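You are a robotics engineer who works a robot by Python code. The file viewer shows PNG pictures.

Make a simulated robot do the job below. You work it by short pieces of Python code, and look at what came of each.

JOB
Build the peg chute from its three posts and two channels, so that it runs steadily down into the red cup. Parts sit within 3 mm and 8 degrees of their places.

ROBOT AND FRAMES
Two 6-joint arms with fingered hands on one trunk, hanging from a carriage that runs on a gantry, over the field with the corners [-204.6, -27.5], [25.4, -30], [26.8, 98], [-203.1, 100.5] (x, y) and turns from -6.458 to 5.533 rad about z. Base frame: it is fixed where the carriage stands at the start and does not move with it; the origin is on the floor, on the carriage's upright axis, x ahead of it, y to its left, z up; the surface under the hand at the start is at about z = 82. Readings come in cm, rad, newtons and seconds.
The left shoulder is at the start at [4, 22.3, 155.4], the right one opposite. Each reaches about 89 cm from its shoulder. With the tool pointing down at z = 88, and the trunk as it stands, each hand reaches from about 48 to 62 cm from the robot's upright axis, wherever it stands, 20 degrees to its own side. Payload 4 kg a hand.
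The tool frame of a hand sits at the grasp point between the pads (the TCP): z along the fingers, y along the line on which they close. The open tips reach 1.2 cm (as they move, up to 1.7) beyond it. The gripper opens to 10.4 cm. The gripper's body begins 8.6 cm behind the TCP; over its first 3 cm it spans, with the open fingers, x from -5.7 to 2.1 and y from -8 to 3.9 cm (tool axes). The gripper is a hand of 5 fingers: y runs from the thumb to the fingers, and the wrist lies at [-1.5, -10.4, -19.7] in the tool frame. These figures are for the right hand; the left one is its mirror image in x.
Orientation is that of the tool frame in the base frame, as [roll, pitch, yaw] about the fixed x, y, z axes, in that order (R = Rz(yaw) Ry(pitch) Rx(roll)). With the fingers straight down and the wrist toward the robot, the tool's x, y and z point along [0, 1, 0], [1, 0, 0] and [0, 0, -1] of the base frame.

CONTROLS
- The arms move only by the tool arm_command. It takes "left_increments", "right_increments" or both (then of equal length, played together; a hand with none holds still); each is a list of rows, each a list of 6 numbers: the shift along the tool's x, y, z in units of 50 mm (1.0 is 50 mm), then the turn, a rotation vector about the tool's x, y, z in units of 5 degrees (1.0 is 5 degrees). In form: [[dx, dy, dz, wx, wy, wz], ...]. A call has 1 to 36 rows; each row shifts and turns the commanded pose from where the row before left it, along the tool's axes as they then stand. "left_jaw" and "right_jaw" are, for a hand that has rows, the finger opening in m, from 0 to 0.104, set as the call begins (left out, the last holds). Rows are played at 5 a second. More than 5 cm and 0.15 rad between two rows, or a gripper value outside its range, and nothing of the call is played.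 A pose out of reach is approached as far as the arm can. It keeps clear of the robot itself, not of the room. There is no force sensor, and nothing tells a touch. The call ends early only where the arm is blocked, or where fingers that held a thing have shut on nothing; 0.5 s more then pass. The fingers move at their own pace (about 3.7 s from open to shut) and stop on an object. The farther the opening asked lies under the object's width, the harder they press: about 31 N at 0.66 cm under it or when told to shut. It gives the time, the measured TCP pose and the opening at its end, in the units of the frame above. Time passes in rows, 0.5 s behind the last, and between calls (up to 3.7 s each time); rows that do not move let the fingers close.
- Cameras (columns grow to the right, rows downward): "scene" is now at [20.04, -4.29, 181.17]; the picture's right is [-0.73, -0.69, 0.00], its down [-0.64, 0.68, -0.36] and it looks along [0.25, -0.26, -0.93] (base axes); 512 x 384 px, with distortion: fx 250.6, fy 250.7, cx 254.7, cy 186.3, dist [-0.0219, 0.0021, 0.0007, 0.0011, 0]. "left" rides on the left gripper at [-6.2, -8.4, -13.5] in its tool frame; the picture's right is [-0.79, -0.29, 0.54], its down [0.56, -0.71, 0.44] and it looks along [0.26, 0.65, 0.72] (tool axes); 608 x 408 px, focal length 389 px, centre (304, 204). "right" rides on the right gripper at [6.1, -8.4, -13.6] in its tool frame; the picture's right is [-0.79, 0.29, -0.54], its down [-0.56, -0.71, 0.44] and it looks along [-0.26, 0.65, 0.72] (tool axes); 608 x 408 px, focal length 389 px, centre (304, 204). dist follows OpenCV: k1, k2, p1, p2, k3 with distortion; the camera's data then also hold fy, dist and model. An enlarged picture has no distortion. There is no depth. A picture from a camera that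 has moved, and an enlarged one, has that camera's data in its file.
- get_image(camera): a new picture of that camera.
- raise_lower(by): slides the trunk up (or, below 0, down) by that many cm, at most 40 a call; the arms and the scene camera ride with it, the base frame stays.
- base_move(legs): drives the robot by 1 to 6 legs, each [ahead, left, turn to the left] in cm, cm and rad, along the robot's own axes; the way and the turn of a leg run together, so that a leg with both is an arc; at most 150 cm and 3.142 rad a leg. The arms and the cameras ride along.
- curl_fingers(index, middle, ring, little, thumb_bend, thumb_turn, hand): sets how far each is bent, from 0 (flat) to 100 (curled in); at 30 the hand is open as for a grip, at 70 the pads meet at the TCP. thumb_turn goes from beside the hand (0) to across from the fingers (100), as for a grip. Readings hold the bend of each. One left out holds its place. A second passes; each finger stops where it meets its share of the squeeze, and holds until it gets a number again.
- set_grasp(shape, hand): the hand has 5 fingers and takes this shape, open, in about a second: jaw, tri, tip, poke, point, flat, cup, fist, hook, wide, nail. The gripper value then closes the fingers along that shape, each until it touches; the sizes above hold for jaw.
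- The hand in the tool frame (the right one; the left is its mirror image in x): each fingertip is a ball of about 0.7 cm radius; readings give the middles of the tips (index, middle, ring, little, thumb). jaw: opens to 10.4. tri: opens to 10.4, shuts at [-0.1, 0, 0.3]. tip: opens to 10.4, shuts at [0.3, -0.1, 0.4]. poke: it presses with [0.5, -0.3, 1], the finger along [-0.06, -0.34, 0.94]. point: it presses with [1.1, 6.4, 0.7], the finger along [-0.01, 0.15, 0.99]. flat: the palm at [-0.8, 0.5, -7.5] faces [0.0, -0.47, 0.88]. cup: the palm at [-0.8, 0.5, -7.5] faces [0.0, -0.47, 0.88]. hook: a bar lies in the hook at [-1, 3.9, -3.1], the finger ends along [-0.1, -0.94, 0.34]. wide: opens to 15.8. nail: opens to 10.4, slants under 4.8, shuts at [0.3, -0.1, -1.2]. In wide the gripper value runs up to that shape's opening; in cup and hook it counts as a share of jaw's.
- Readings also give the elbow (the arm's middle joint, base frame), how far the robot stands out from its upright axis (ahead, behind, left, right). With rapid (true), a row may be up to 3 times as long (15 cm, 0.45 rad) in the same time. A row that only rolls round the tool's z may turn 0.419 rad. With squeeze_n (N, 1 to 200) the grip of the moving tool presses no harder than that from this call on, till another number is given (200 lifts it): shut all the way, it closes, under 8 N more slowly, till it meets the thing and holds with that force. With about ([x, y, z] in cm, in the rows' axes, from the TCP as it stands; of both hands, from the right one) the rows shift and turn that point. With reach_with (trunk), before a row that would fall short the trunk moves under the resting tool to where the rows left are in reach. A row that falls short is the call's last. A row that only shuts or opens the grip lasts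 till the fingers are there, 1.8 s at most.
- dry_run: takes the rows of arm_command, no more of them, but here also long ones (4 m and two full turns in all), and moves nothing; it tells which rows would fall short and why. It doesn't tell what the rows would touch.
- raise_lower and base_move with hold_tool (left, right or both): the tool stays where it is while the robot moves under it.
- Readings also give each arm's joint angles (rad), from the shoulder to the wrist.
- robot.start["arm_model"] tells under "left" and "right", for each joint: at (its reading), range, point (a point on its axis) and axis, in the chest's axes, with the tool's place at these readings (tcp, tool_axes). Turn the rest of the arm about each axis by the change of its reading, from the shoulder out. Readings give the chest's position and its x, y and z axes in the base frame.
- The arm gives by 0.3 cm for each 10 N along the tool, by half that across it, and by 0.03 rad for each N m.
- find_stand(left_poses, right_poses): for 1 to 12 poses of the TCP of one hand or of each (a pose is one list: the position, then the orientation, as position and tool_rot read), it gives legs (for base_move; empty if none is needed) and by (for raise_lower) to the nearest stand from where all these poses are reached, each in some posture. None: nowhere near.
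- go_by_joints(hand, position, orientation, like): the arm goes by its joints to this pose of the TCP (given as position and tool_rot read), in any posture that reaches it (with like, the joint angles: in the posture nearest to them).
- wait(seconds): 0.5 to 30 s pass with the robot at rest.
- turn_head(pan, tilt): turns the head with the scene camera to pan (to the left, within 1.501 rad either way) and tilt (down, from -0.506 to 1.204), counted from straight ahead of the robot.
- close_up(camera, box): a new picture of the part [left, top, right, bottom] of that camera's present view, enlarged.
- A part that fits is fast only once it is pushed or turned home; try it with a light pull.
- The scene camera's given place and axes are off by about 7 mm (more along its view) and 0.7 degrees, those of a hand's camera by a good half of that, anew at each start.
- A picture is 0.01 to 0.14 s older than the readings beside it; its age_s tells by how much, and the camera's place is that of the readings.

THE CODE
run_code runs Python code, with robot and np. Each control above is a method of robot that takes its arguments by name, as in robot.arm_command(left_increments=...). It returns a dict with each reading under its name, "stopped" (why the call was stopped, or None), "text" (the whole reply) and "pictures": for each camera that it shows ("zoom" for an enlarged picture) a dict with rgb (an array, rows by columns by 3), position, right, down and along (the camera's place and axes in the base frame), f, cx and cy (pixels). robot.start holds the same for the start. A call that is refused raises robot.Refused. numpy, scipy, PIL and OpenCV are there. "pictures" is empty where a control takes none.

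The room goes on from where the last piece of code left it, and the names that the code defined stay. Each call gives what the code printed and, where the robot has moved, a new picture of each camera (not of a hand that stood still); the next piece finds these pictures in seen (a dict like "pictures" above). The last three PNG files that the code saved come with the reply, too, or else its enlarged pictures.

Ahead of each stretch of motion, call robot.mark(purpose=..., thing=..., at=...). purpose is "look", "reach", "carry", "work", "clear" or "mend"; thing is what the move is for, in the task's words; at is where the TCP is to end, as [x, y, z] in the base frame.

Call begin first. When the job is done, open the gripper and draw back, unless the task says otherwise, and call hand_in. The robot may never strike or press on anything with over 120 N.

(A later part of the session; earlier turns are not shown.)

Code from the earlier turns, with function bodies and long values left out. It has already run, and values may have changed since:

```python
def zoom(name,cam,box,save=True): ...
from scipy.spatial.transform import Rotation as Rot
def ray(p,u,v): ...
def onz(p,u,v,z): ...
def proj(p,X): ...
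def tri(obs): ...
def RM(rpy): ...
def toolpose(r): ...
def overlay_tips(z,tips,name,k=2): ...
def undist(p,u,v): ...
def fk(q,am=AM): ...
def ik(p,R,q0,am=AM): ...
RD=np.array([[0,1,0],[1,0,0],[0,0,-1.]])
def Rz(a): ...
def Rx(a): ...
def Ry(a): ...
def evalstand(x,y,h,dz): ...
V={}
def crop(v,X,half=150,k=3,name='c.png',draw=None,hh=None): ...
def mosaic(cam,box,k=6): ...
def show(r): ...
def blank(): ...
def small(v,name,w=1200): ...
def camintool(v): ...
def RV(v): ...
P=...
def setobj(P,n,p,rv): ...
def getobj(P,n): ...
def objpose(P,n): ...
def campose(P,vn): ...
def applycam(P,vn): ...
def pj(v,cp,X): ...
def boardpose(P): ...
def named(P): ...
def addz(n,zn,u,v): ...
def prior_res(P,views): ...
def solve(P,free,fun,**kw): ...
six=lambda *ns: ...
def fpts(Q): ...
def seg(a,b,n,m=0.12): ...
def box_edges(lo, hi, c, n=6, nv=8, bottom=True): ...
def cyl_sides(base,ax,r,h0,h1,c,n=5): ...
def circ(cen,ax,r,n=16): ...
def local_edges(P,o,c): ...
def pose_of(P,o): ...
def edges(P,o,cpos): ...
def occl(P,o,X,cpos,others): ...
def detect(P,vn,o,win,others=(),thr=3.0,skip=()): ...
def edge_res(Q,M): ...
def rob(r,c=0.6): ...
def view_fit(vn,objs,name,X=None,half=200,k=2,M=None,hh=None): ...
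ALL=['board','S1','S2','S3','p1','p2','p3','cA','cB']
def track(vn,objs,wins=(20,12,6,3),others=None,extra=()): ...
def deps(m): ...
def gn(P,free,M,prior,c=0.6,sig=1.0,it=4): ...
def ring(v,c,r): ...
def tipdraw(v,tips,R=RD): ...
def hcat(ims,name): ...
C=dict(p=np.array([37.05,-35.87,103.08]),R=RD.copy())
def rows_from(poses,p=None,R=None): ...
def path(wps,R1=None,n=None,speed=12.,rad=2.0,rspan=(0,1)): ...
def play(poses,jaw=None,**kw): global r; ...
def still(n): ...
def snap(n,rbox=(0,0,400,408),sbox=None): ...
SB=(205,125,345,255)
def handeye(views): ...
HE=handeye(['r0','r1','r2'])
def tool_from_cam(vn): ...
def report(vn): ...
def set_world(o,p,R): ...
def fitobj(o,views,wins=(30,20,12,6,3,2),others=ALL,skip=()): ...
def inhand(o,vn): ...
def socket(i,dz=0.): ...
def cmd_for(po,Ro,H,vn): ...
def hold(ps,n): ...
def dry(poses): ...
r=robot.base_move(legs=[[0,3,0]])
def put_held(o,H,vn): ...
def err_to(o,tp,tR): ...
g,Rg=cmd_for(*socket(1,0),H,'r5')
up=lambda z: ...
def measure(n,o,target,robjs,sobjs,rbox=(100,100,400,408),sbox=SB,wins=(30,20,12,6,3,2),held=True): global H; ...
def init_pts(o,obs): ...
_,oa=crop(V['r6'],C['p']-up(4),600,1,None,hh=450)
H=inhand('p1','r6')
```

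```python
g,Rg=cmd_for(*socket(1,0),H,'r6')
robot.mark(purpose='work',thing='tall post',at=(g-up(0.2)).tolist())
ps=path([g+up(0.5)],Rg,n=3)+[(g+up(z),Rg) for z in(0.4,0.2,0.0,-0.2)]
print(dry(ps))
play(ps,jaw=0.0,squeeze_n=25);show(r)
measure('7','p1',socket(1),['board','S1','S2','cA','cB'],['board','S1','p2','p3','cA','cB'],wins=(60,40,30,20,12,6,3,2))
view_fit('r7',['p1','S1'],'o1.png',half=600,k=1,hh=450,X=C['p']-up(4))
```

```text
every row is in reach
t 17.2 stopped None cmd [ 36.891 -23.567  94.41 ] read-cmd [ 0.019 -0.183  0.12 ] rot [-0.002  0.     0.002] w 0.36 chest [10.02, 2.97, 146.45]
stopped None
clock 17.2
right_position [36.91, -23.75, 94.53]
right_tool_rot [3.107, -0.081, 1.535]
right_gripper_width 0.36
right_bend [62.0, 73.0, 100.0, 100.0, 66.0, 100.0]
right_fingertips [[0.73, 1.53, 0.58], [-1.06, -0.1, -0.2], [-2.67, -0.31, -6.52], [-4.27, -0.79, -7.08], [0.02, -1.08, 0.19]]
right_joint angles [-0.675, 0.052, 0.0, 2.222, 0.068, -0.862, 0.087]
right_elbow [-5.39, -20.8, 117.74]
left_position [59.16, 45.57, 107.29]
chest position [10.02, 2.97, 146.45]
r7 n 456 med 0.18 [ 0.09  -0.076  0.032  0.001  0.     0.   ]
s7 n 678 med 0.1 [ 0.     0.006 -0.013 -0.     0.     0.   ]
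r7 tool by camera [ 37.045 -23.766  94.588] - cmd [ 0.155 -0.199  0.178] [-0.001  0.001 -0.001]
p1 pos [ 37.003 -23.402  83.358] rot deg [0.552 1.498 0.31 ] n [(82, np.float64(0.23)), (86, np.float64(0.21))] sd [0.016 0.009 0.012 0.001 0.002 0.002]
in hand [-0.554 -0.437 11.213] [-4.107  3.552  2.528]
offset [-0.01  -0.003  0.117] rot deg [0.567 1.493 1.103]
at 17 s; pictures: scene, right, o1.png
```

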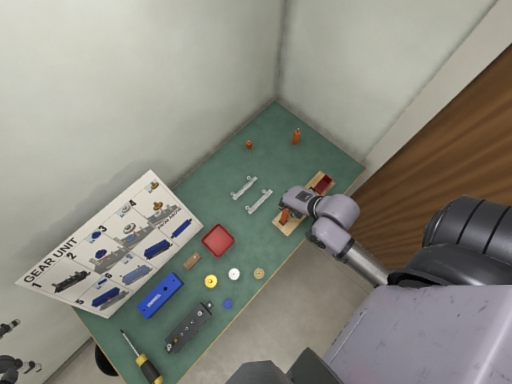

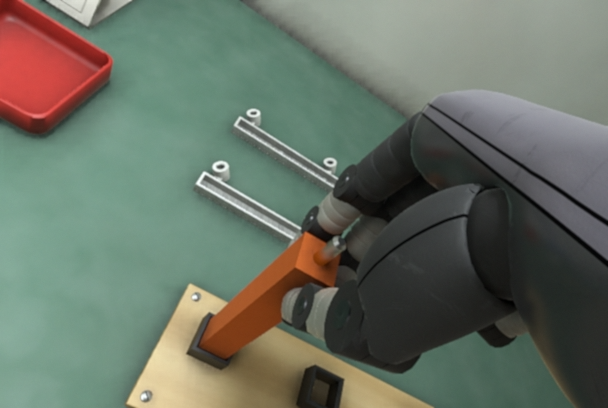

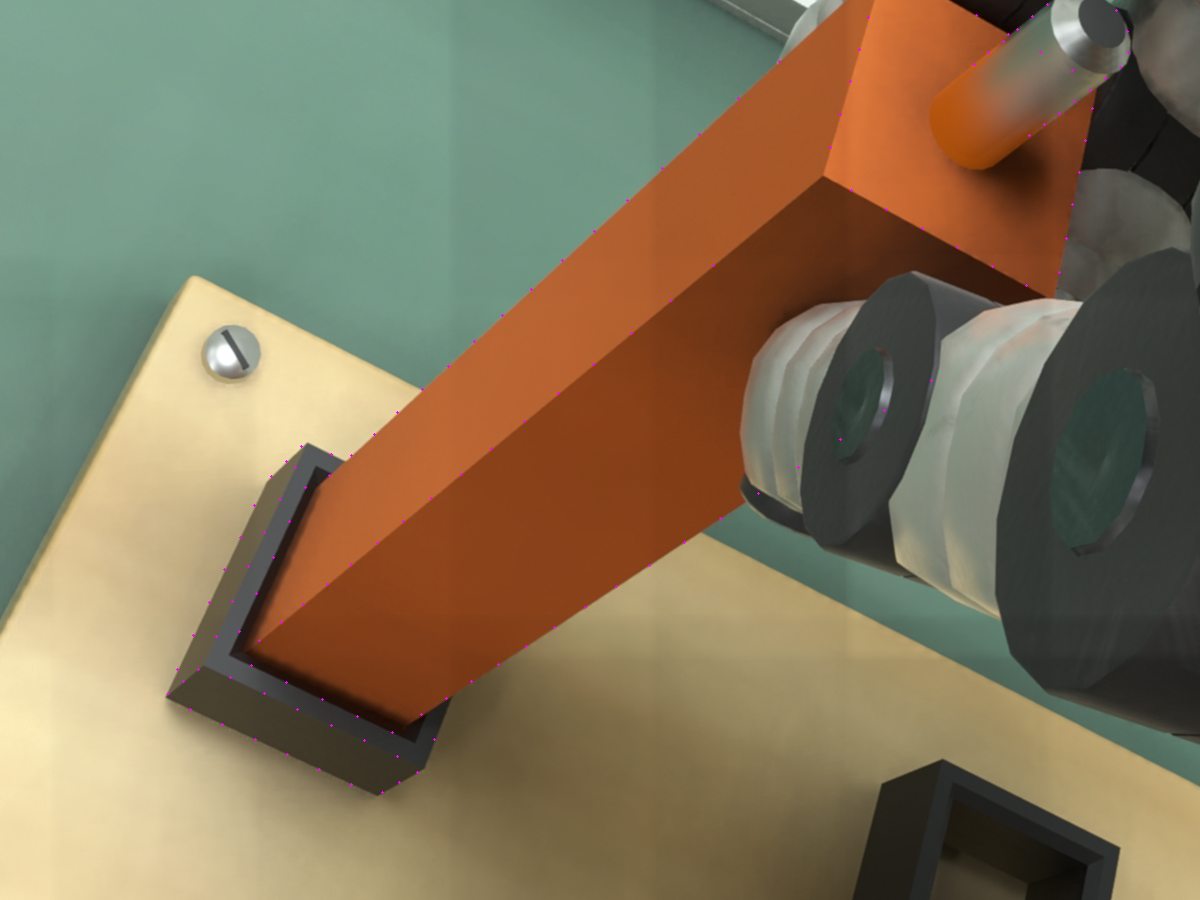

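```python
g=C['p']+[-0.3,0.1,-0.4]
robot.mark(purpose='work',thing='tall post',at=g.tolist())
play([(g+up(z),C['R']) for z in(0.35,0.15,0.0)]);show(r)
measure('8','p1',socket(1),['board','S1','S2','cA','cB'],['board','S1','p2','p3','cA','cB'],wins=(40,30,20,12,6,3,2))
view_fit('r8',['p1','S1'],'o1.png',half=600,k=1,hh=500,X=C['p']-up(4))
```

```text
t 18.2 stopped None cmd [ 36.591 -23.467  94.01 ] read-cmd [ 0.209 -0.283  0.51 ] rot [ 0.002 -0.007  0.   ] w 0.38 chest [10.04, 2.96, 146.45]
stopped None
clock 18.2
right_position [36.8, -23.75, 94.52]
right_tool_rot [3.1, -0.085, 1.534]
right_gripper_width 0.38
right_bend [62.0, 73.0, 100.0, 100.0, 66.0, 100.0]
right_fingertips [[0.73, 1.53, 0.58], [-1.0, 0.01, -0.16], [-2.67, -0.31, -6.52], [-4.27, -0.79, -7.08], [0.02, -1.08, 0.19]]
right_joint angles [-0.686, 0.044, 0.0, 2.222, 0.066, -0.846, 0.08]
right_elbow [-5.59, -20.96, 117.81]
left_position [59.13, 45.43, 107.27]
chest position [10.04, 2.96, 146.45]
r8 n 444 med 0.18 [ 0.04  -0.023  0.078  0.    -0.    -0.   ]
s8 n 667 med 0.1 [ 0.001  0.003 -0.015  0.     0.     0.   ]
r8 tool by camera [ 36.849 -23.662  94.503] - cmd [ 0.259 -0.195  0.493] [-0.001 -0.006 -0.001]
p1 pos [ 37.014 -23.404  83.336] rot deg [0.036 0.461 0.927] n [(84, np.float64(0.25)), (85, np.float64(0.24))] sd [0.016 0.009 0.012 0.001 0.002 0.002]
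in hand [-0.649 -0.298 11.148] [-4.592  2.912  3.18 ]
offset [ 0.    -0.005  0.095] rot deg [0.043 0.46  1.72 ]
at 18 s; pictures: scene, o1.png
```

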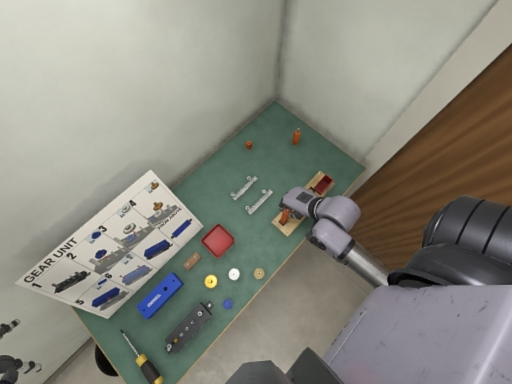

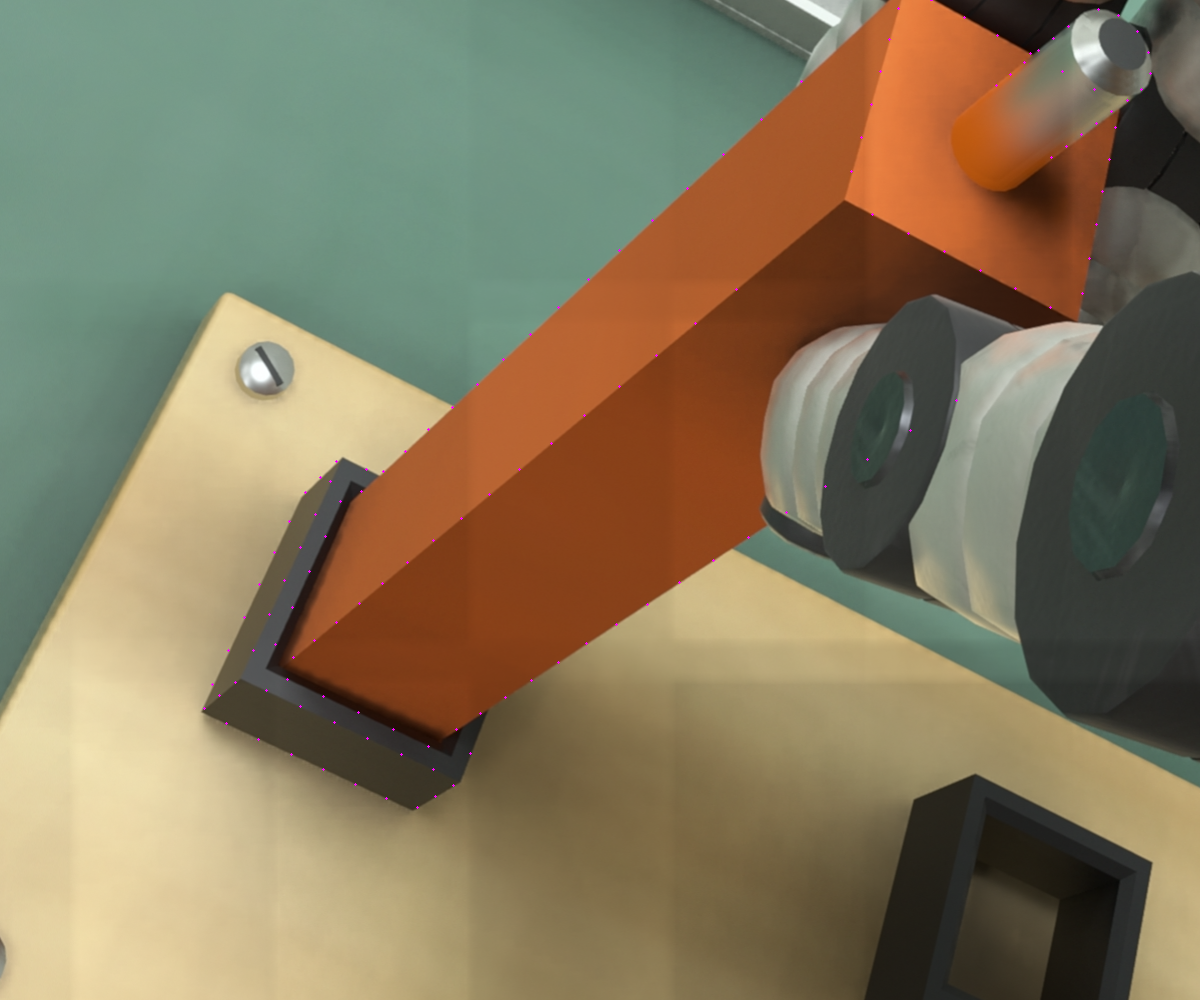

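```python
g=C['p']+[0.15,-0.08,0.8]
robot.mark(purpose='work',thing='tall post',at=g.tolist())
play(path([g],n=3));show(r)
measure('9','p1',socket(1),['board','S1','S2','cA','cB'],['board','S1','p2','p3','cA','cB'],wins=(40,30,20,12,6,3,2))
view_fit('r9',['p1','S1'],'o1.png',half=600,k=1,hh=500,X=C['p']-up(4))
```

```text
t 19.0 stopped None cmd [ 36.741 -23.547  94.81 ] read-cmd [ 0.109 -0.063 -0.23 ] rot [-0.001  0.004  0.   ] w 0.38 chest [10.03, 2.99, 146.42]
stopped None
clock 19.0
right_position [36.85, -23.61, 94.58]
right_tool_rot [3.111, -0.082, 1.533]
right_gripper_width 0.38
right_bend [62.0, 73.0, 100.0, 100.0, 66.0, 100.0]
right_fingertips [[0.73, 1.53, 0.58], [-1.03, 0.17, -0.07], [-2.67, -0.31, -6.52], [-4.27, -0.79, -7.08], [0.02, -1.08, 0.19]]
right_joint angles [-0.682, 0.042, 0.0, 2.229, 0.065, -0.864, 0.08]
right_elbow [-5.46, -20.63, 117.58]
left_position [59.11, 45.47, 107.29]
chest position [10.03, 2.99, 146.42]
r9 n 451 med 0.19 [ 0.104 -0.053 -0.119 -0.    -0.002 -0.001]
s9 n 666 med 0.1 [ 0.002  0.003 -0.015  0.     0.     0.   ]
r9 tool by camera [ 36.77  -23.568  94.628] - cmd [ 0.03  -0.021 -0.182] [-0.001  0.002 -0.001]
p1 pos [ 37.019 -23.408  83.349] rot deg [-0.451  0.018  0.937] n [(86, np.float64(0.25)), (83, np.float64(0.27))] sd [0.016 0.009 0.013 0.001 0.002 0.002]
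in hand [-0.747 -0.121 11.258] [-5.054  1.985  3.22 ]
offset [ 0.005 -0.009  0.107] rot deg [-0.451  0.025  1.73 ]
at 19 s; pictures: scene, o1.png
```

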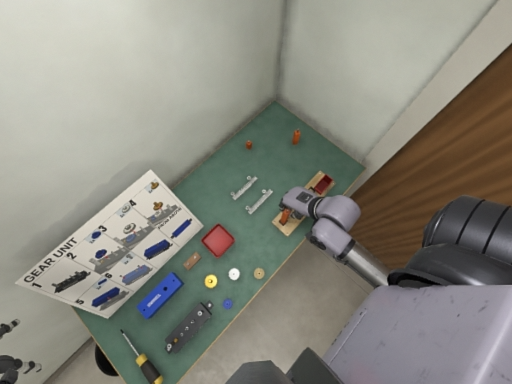

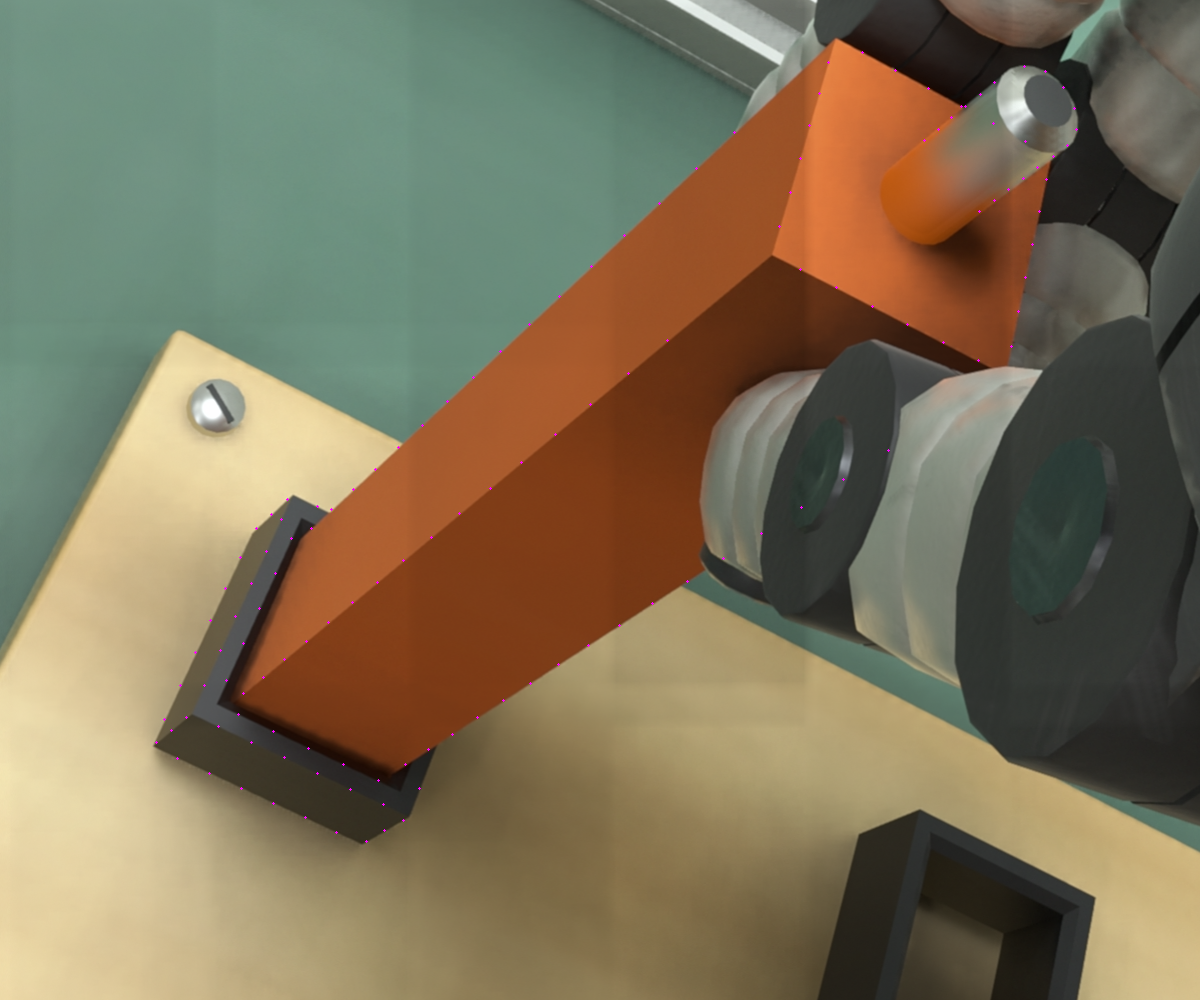

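```python
a=C['p']+[0.05,-0.15,-0.1];b=a+[0.6,-0.8,6.0]
robot.mark(purpose='clear',thing='tall post',at=b.tolist())
R_=C['R']
ps=[(a,R_)]*5+[(a+(b-a)*t,R_) for t in(0.05,0.25,0.55,0.85,1.0)]
print(dry(ps));play(ps,jaw=0.06)
Rg=Rz(np.degrees(P['p2.c'])-10)@RD
g=np.array([P['p2.x'],P['p2.y'],P['zt']+P['h2']-1.2])-Rg@[0.15,-0.08,0]+[0.03,0.08,0.07]
robot.mark(purpose='reach',thing='middle post',at=g.tolist())
r=robot.set_grasp(shape='tip',hand='right');show(r)
ps=path([g+[0,0,8.5],g],Rg,n=17,rad=4,rspan=(0.05,0.75))
d_=dry(ps);print(d_)
if d_.startswith('every'): play(ps,jaw=0.04);show(r)
```

```text
every row is in reach
t 21.3 stopped None cmd [ 37.391 -24.497 100.71 ] read-cmd [ 0.049  0.057 -0.12 ] rot [-0.001  0.004  0.004] w 6.0 chest [10.01, 2.99, 146.44]
stopped None
clock 22.2
right_position [37.46, -24.45, 100.57]
right_tool_rot [3.111, -0.082, 1.537]
right_gripper_width 9.71
right_bend [32.0, 92.0, 95.0, 96.0, 33.0, 98.0]
right_fingertips [[1.12, 5.45, 0.43], [-0.99, -0.38, -4.54], [-2.6, -0.7, -5.51], [-4.15, -1.0, -6.15], [0.01, -5.86, 0.23]]
right_joint angles [-0.682, 0.134, 0.0, 2.409, 0.082, -1.042, 0.168]
right_elbow [-5.1, -23.69, 118.07]
left_position [59.09, 45.47, 107.28]
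chest position [10.02, 2.99, 146.44]
every row is in reach
t 26.5 stopped None cmd [ 55.173 -52.25   88.993] read-cmd [ 0.027 -0.2    0.077] rot [-0.005  0.006  0.006] w 3.97 chest [10.01, 3.0, 146.44]
stopped None
clock 26.5
right_position [55.2, -52.45, 89.07]
right_tool_rot [-3.141, 0.008, 0.78]
right_gripper_width 3.97
right_bend [55.0, 93.0, 95.0, 96.0, 55.0, 100.0]
right_fingertips [[0.82, 2.59, 0.38], [-1.03, -0.43, -4.75], [-2.6, -0.7, -5.51], [-4.15, -1.0, -6.15], [0.05, -2.84, 0.3]]
right_joint angles [0.037, 0.468, 0.0, 1.257, -0.023, -0.859, 0.888]
right_elbow [18.32, -34.88, 115.89]
left_position [59.24, 45.54, 107.4]
chest position [10.01, 3.0, 146.44]
at 26 s; pictures: scene, right
```

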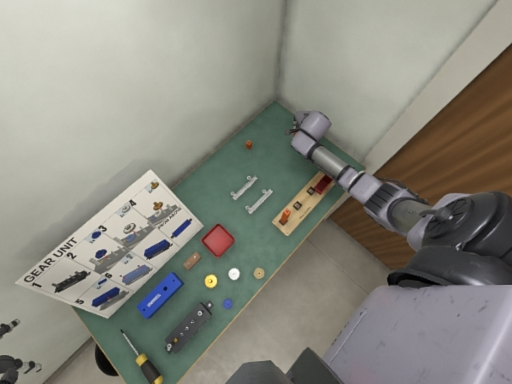

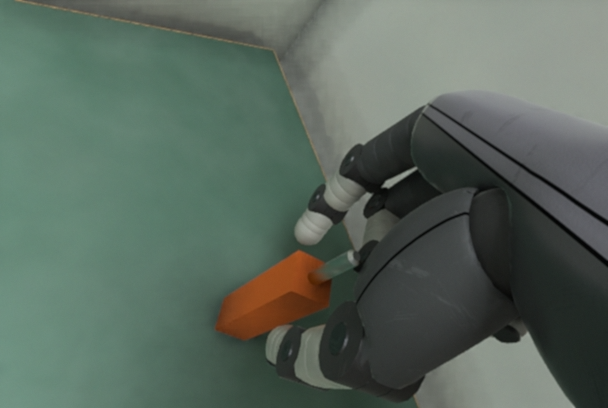

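```python
snap('10',(190,150,420,400),SB)
track('r10',['p2'],(30,20,12,6,3),others=ALL);track('s10',['board','S1','S2','S3','p3','cA','cB'],(3,2),others=ALL);report('r10')
p,R=tool_from_cam('r10');print('post at tips',R.T@(objpose(P,'p2')[0]+[0,0,P['h2']-1.4]-p))
fitobj('p1',['s10'],(12,6,3));err_to('p1',*socket(1))
tips=np.array(r['right_fingertips'])[[0,1,4]]@R.T+p
crop(V['r10'],p,550,1,'o1.png',tipdraw(V['r10'],tips));view_fit('s10',['p1','S1'],'o2.png',half=80,k=5)
```

```text
r10 n 82 med 0.25 [ 0.128 -0.186  0.067  0.001 -0.001 -0.003]
s10 n 730 med 0.1 [ 0.003  0.002 -0.003 -0.     0.     0.   ]
r10 tool by camera [ 55.268 -52.413  88.98 ] - cmd [ 0.095 -0.163 -0.013] [-0.005  0.005  0.006]
post at tips [ 0.122 -0.226  0.256]
p1 pos [ 37.075 -23.595  83.24 ] rot deg [-0.656 -0.156  0.88 ] n [(87, np.float64(0.06))] sd [0.083 0.273 0.622 0.023 0.007 0.01 ]
offset [ 0.062 -0.196 -0.001] rot deg [-0.658 -0.147  1.673]
at 26 s; pictures: o1.png, o2.png
```

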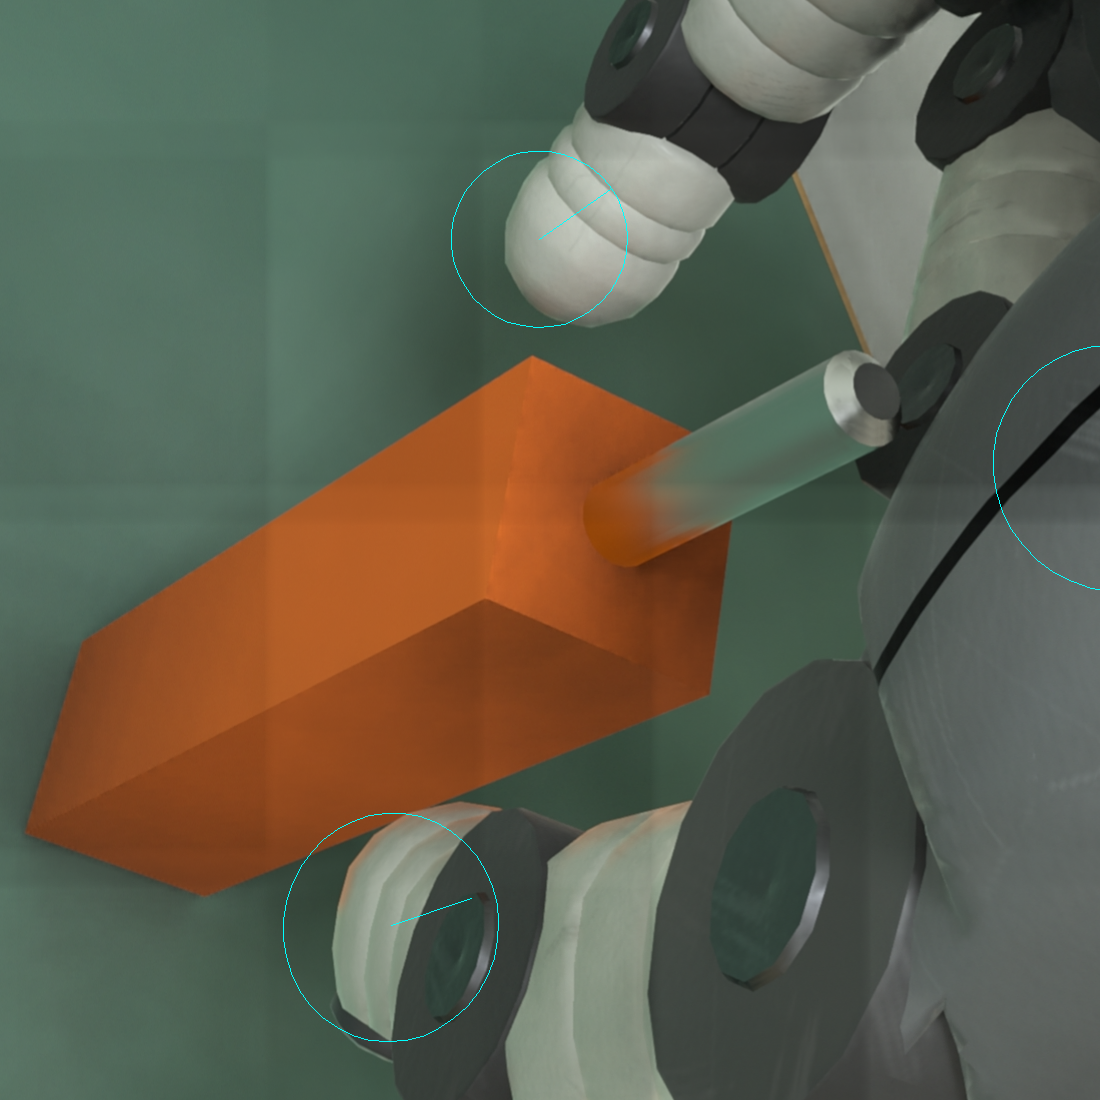

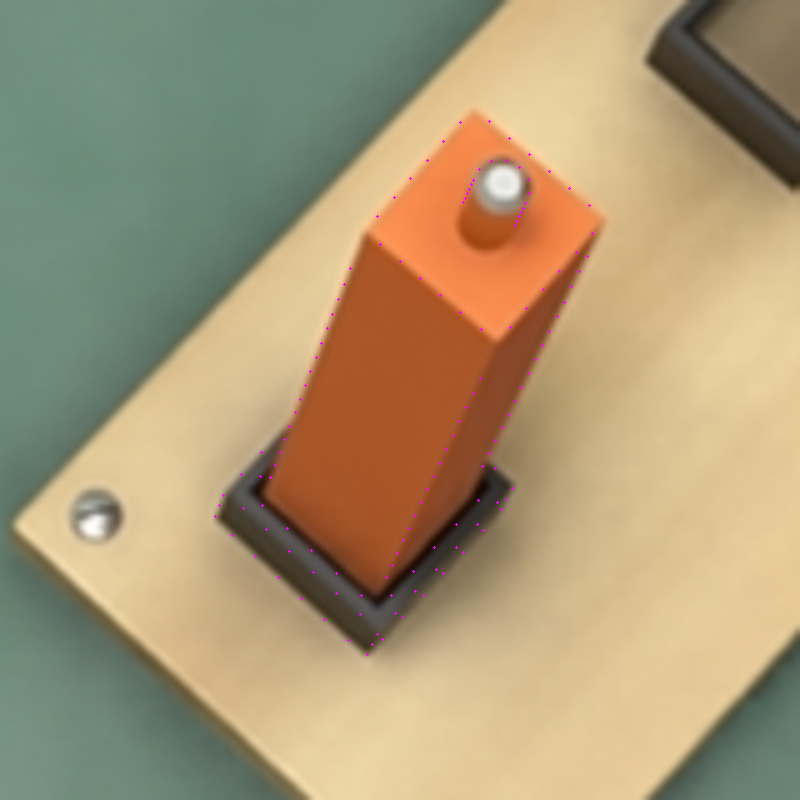

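```python
pp_,RR_=socket(1,0.095);set_world('p1',pp_,Rz(1.7)@RR_)
g=C['p']+C['R']@[-0.06,-0.08,0]
robot.mark(purpose='reach',thing='middle post',at=g.tolist())
play([(g,C['R'])]*6,jaw=0.0,squeeze_n=15);show(r)
snap('11',(190,150,420,400))
def pin_cam(vn,p,R):
    # set a view's camera from a tool pose
    cp=p+R@HE[0];cR=R@HE[1]
    solve(P,six(vn),lambda Q:np.r_[campose(Q,vn)[0]-cp,10*Rot.from_matrix(campose(Q,vn)[1]@cR.T).as_rotvec()]);applycam(P,vn)
p,R=tool_from_cam('r10');pin_cam('r11',p+g-V['r10']['cmd']['p'],R)
fitobj('p2',['r11'],(40,30,20,12,6,3,2));H=inhand('p2','r11')
view_fit('r11',['p2'],'o1.png',half=550,k=1,X=C['p'])
```

```text
t 28.1 stopped None cmd [ 55.074 -52.235  88.993] read-cmd [ 0.106 -0.225  0.087] rot [-0.004  0.005  0.003] w 1.43 chest [10.02, 2.99, 146.44]
stopped None
clock 28.1
right_position [55.18, -52.46, 89.08]
right_tool_rot [-3.141, 0.007, 0.777]
right_gripper_width 1.43
right_bend [67.0, 95.0, 97.0, 98.0, 64.0, 100.0]
right_fingertips [[0.57, 1.09, 0.42], [-0.98, -0.27, -5.0], [-2.63, -0.72, -5.87], [-4.17, -0.97, -6.44], [-0.23, -1.34, 0.27]]
right_joint angles [0.037, 0.468, 0.0, 1.258, -0.024, -0.859, 0.89]
right_elbow [18.32, -34.88, 115.89]
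left_position [59.25, 45.52, 107.4]
chest position [10.02, 2.99, 146.44]
p2 pos [ 54.832 -52.237  82.538] rot deg [  0.746   2.429 -26.707] n [(78, np.float64(0.29))] sd [0.003 0.008 0.017 0.001 0.    0.002]
in hand [-0.079 -0.354  6.443] [-0.408  2.358 18.585]
at 28 s; pictures: scene, right, o1.png
```

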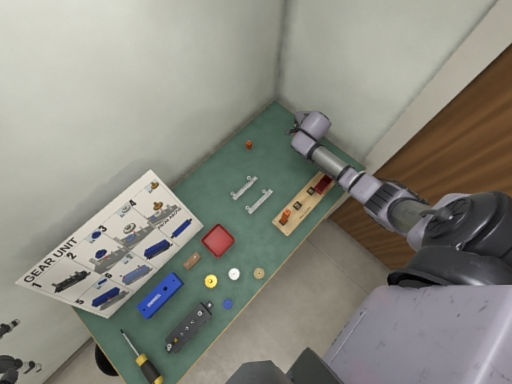

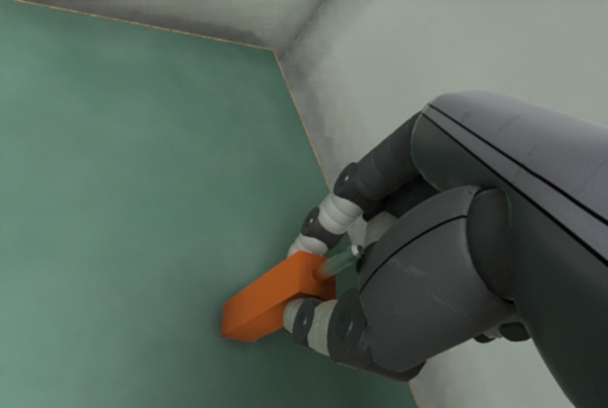

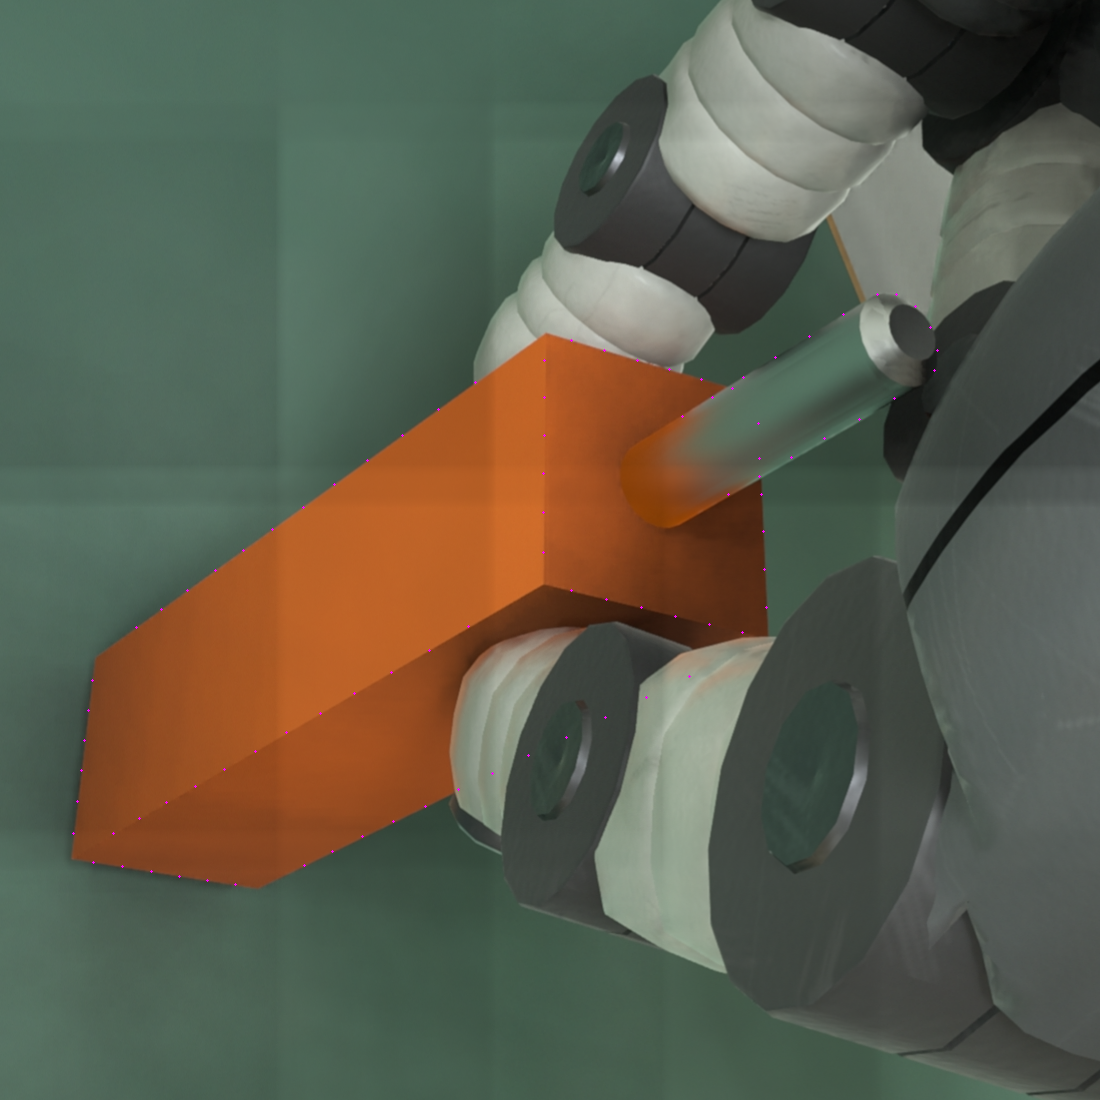

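```python
def cmd_plain(po,Ro,H,dp=(0,0,0),drv=(0,0,0)):
    Rt=Ro@H[1].T;pt=po-Rt@H[0]
    return pt-np.array(dp),RV(drv).T@Rt
g,Rg=cmd_plain(*socket(2,P['sh']+0.6),H,dp=(0,-0.08,-0.07))
robot.mark(purpose='carry',thing='middle post',at=(g-up(1.9)).tolist())
ps=path([C['p']+up(5),g+up(2.2),g],Rg,n=16,rad=[3.5,2.2],rspan=(0.15,0.85))
d_=dry(ps);print(d_)
if d_.startswith('every'):
    play(ps);show(r)
    measure('12','p2',socket(2,P['sh']),['board','S1','S2','cA','cB'],['board','S1','p3','cA','cB'],rbox=(0,20,400,408),wins=(40,30,20,12,6,3,2))
    view_fit('r12',['p2','S2'],'o1.png',half=600,k=1,hh=500,X=C['p']-up(2))
```

```text
every row is in reach
t 31.7 stopped None cmd [ 36.995 -31.35   91.774] read-cmd [-0.025  0.    -0.024] rot [-0.004  0.001  0.006] w 1.38 chest [10.02, 2.98, 146.44]
stopped None
clock 31.7
right_position [36.97, -31.35, 91.75]
right_tool_rot [3.102, -0.01, 1.239]
right_gripper_width 1.38
right_bend [67.0, 100.0, 100.0, 100.0, 64.0, 100.0]
right_fingertips [[0.57, 1.09, 0.42], [-1.03, -0.18, -5.89], [-2.72, -0.46, -6.61], [-4.25, -0.69, -7.05], [0.17, -1.56, 0.24]]
right_joint angles [-0.672, 0.188, 0.0, 2.042, -0.223, -0.754, 0.616]
right_elbow [-4.8, -25.95, 118.28]
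left_position [59.24, 45.52, 107.39]
chest position [10.02, 2.98, 146.44]
r12 n 417 med 0.17 [ 0.04  -0.037  0.007  0.     0.    -0.001]
s12 n 592 med 0.1 [ 0.001  0.006 -0.007 -0.     0.     0.   ]
r12 tool by camera [ 37.057 -31.4    91.77 ] - cmd [ 0.062 -0.05  -0.004] [-0.005  0.     0.005]
p2 pos [ 37.157 -31.119  85.263] rot deg [ 0.887 -1.349 -8.43 ] n [(81, np.float64(0.12)), (84, np.float64(0.09))] sd [0.004 0.005 0.012 0.001 0.001 0.002]
in hand [ 0.239 -0.262  6.504] [ 0.87   1.269 10.639]
offset [0.254 0.271 0.611] rot deg [ 0.976 -1.288 -7.636]
at 32 s; pictures: scene, right, o1.png
```

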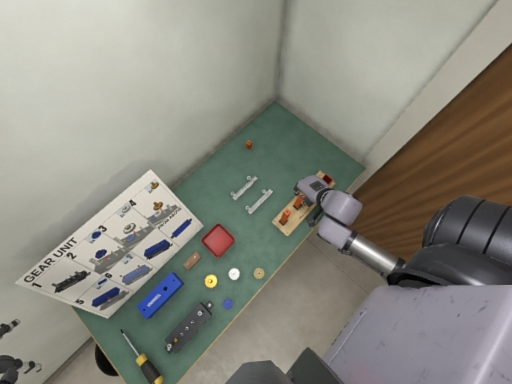

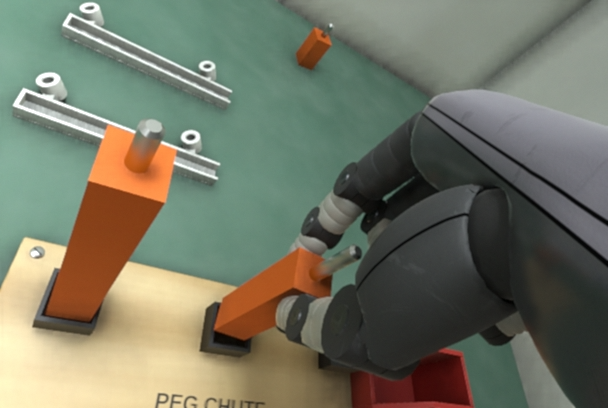

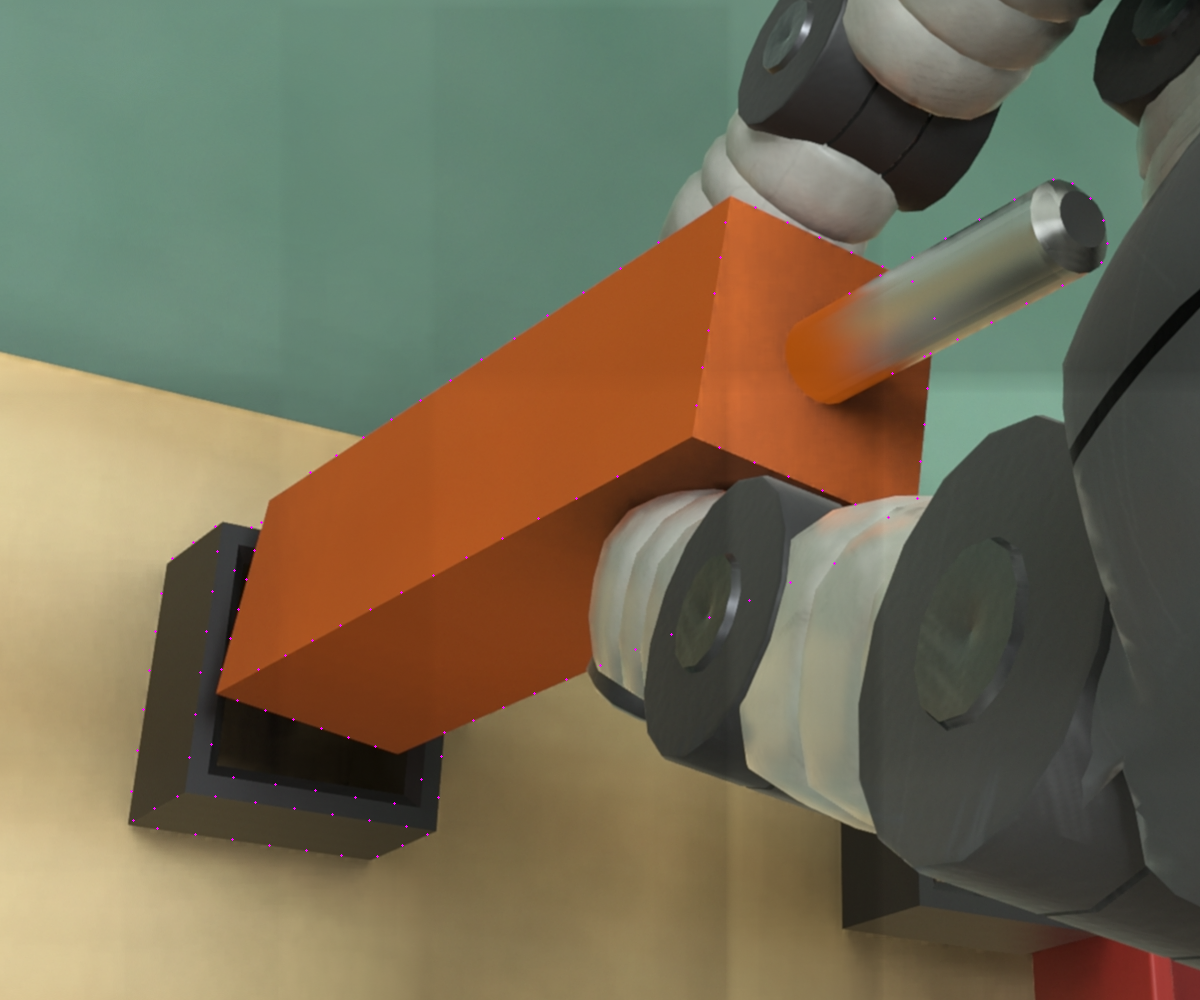

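```python
g,Rg=cmd_for(*socket(2,P['sh']+0.3),H,'r12')
play(path([g],Rg,n=4));show(r)
RO=['board','S1','S2','cA','cB'];SO=['board','S1','p3','cA','cB']
measure('13','p2',socket(2,P['sh']),RO,SO,rbox=(0,20,400,408),wins=(40,30,20,12,6,3,2))
view_fit('r13',['p2','S2'],'o1.png',half=600,k=1,hh=500,X=C['p']-up(2))
```

```text
t 32.8 stopped None cmd [ 36.918 -31.511  91.467] read-cmd [ 0.012 -0.159 -0.087] rot [-0.002  0.003 -0.002] w 1.29 chest [10.02, 2.99, 146.44]
stopped None
clock 32.8
right_position [36.93, -31.67, 91.38]
right_tool_rot [3.121, 0.011, 1.364]
right_gripper_width 1.29
right_bend [67.0, 100.0, 100.0, 100.0, 64.0, 100.0]
right_fingertips [[0.57, 1.09, 0.42], [-1.03, -0.18, -5.89], [-2.72, -0.46, -6.61], [-4.25, -0.69, -7.05], [-0.16, -1.43, 0.32]]
right_joint angles [-0.674, 0.244, 0.0, 2.046, -0.108, -0.744, 0.475]
right_elbow [-4.59, -27.7, 118.51]
left_position [59.24, 45.53, 107.4]
chest position [10.02, 2.99, 146.44]
r13 n 401 med 0.18 [ 0.1   -0.081 -0.082 -0.001 -0.001 -0.001]
s13 n 591 med 0.1 [ 0.002  0.006 -0.007 -0.     0.     0.   ]
r13 tool by camera [ 36.953 -31.679  91.395] - cmd [ 0.036 -0.168 -0.072] [-0.003  0.002 -0.002]
p2 pos [ 36.873 -31.614  84.881] rot deg [-0.258  0.029  2.107] n [(81, np.float64(0.11)), (86, np.float64(0.12))] sd [0.004 0.005 0.012 0.001 0.001 0.002]
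in hand [ 0.122 -0.232  6.51 ] [ 0.542  1.148 13.955]
offset [-0.031 -0.225  0.229] rot deg [-0.257  0.035  2.901]
at 33 s; pictures: scene, right, o1.png
```

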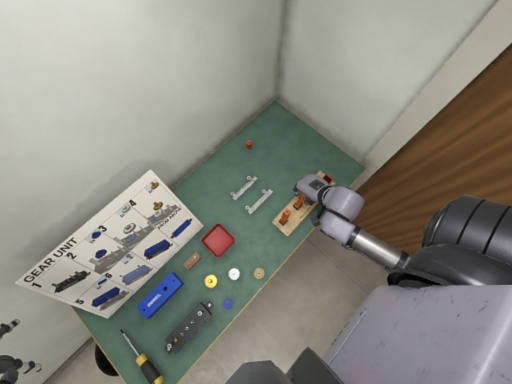

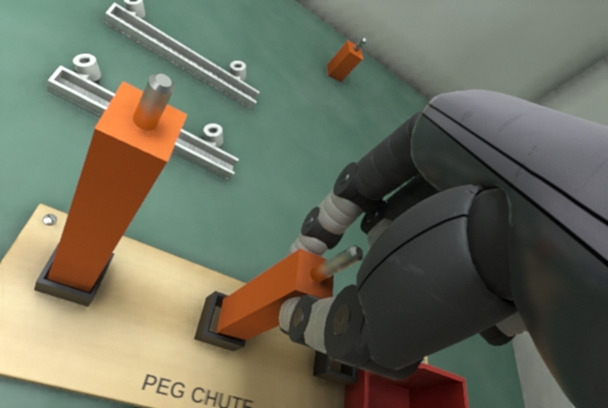

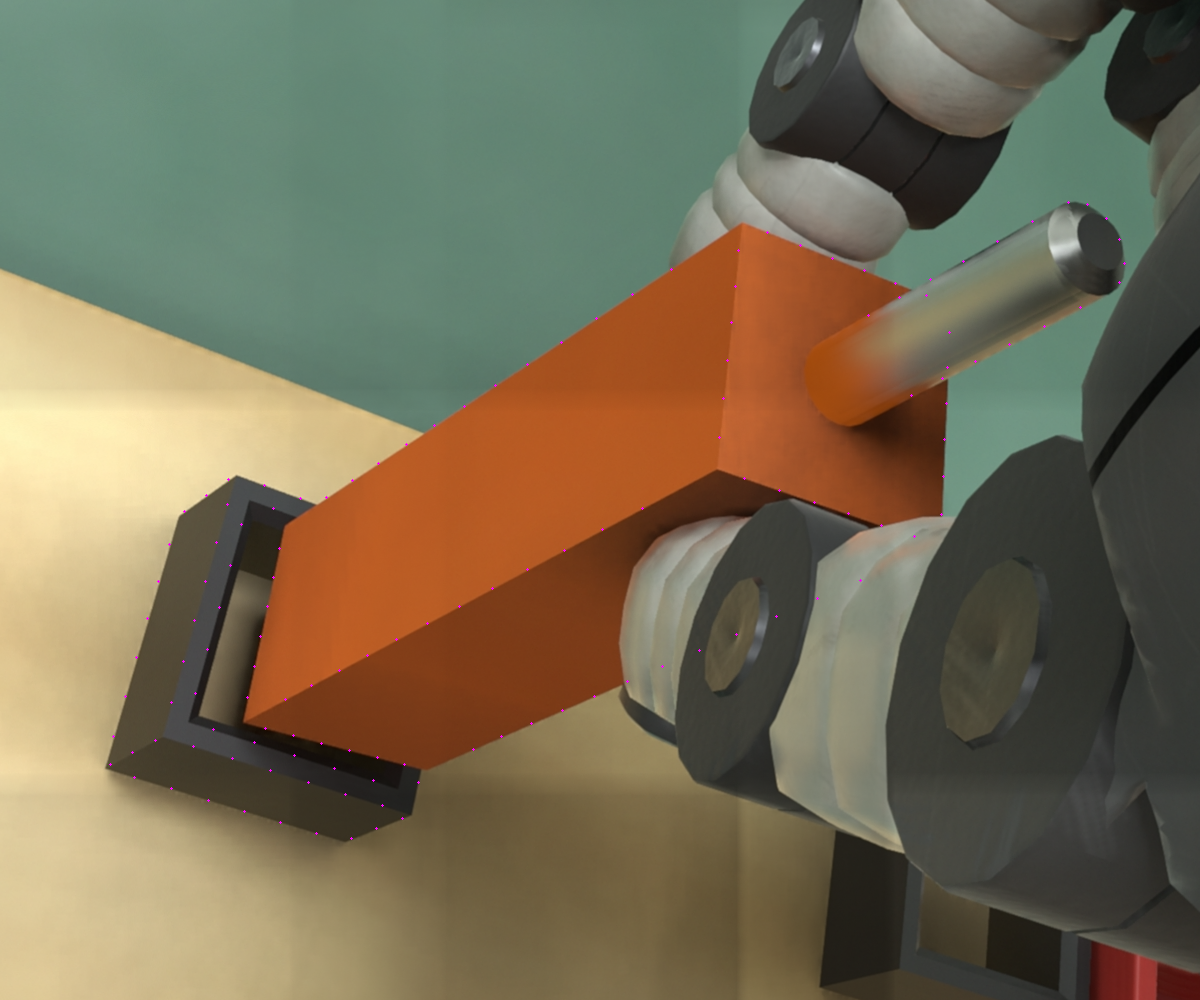

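```python
def nudge(o,dp,rvdeg):
    p,_=objpose(P,o);Rn=RV(np.radians(rvdeg))
    return p+Rn@(C['p']-p)+np.array(dp),Rn@C['R']
g,Rg=nudge('p2',[0.03,0.19,-(0.229+P['sh']-0.095)],[0.15,0,-2.2])
robot.mark(purpose='carry',thing='middle post',at=g.tolist())
play([(g+up(z),Rg) for z in(1.54,1.45,1.2,0.9,0.55,0.25,0.0)]);show(r)
measure('14','p2',socket(2),RO,SO,rbox=(0,20,400,408),wins=(40,30,20,12,6,3,2))
view_fit('r14',['p2','S2'],'o1.png',half=600,k=1,hh=500,X=C['p']-up(2))
```

```text
t 34.7 stopped None cmd [ 36.951 -31.34   89.922] read-cmd [-0.021 -0.09  -0.002] rot [-0.006  0.002  0.006] w 1.33 chest [10.01, 2.99, 146.44]
stopped None
clock 34.7
right_position [36.93, -31.43, 89.92]
right_tool_rot [3.12, 0.012, 1.334]
right_gripper_width 1.33
right_bend [67.0, 100.0, 100.0, 100.0, 64.0, 100.0]
right_fingertips [[0.61, 1.19, 0.4], [-1.03, -0.18, -5.89], [-2.72, -0.46, -6.61], [-4.25, -0.69, -7.05], [-0.03, -1.47, 0.3]]
right_joint angles [-0.651, 0.208, 0.0, 1.988, -0.147, -0.716, 0.492]
right_elbow [-4.2, -26.45, 117.73]
left_position [59.24, 45.53, 107.4]
chest position [10.01, 2.99, 146.44]
r14 n 355 med 0.22 [ 0.043 -0.087  0.1   -0.001 -0.     0.   ]
s14 n 593 med 0.1 [ 0.001  0.004 -0.007 -0.     0.     0.   ]
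r14 tool by camera [ 37.032 -31.522  89.889] - cmd [ 0.081 -0.181 -0.033] [-0.005  0.002  0.006]
p2 pos [ 36.907 -31.386  83.386] rot deg [-0.083  0.605 -1.478] n [(68, np.float64(0.14)), (74, np.float64(0.16))] sd [0.011 0.013 0.012 0.002 0.002 0.002]
in hand [ 0.18  -0.291  6.496] [ 0.644  1.728 12.079]
offset [0.004 0.003 0.145] rot deg [-0.087  0.605 -0.685]
at 35 s; pictures: scene, right, o1.png
```

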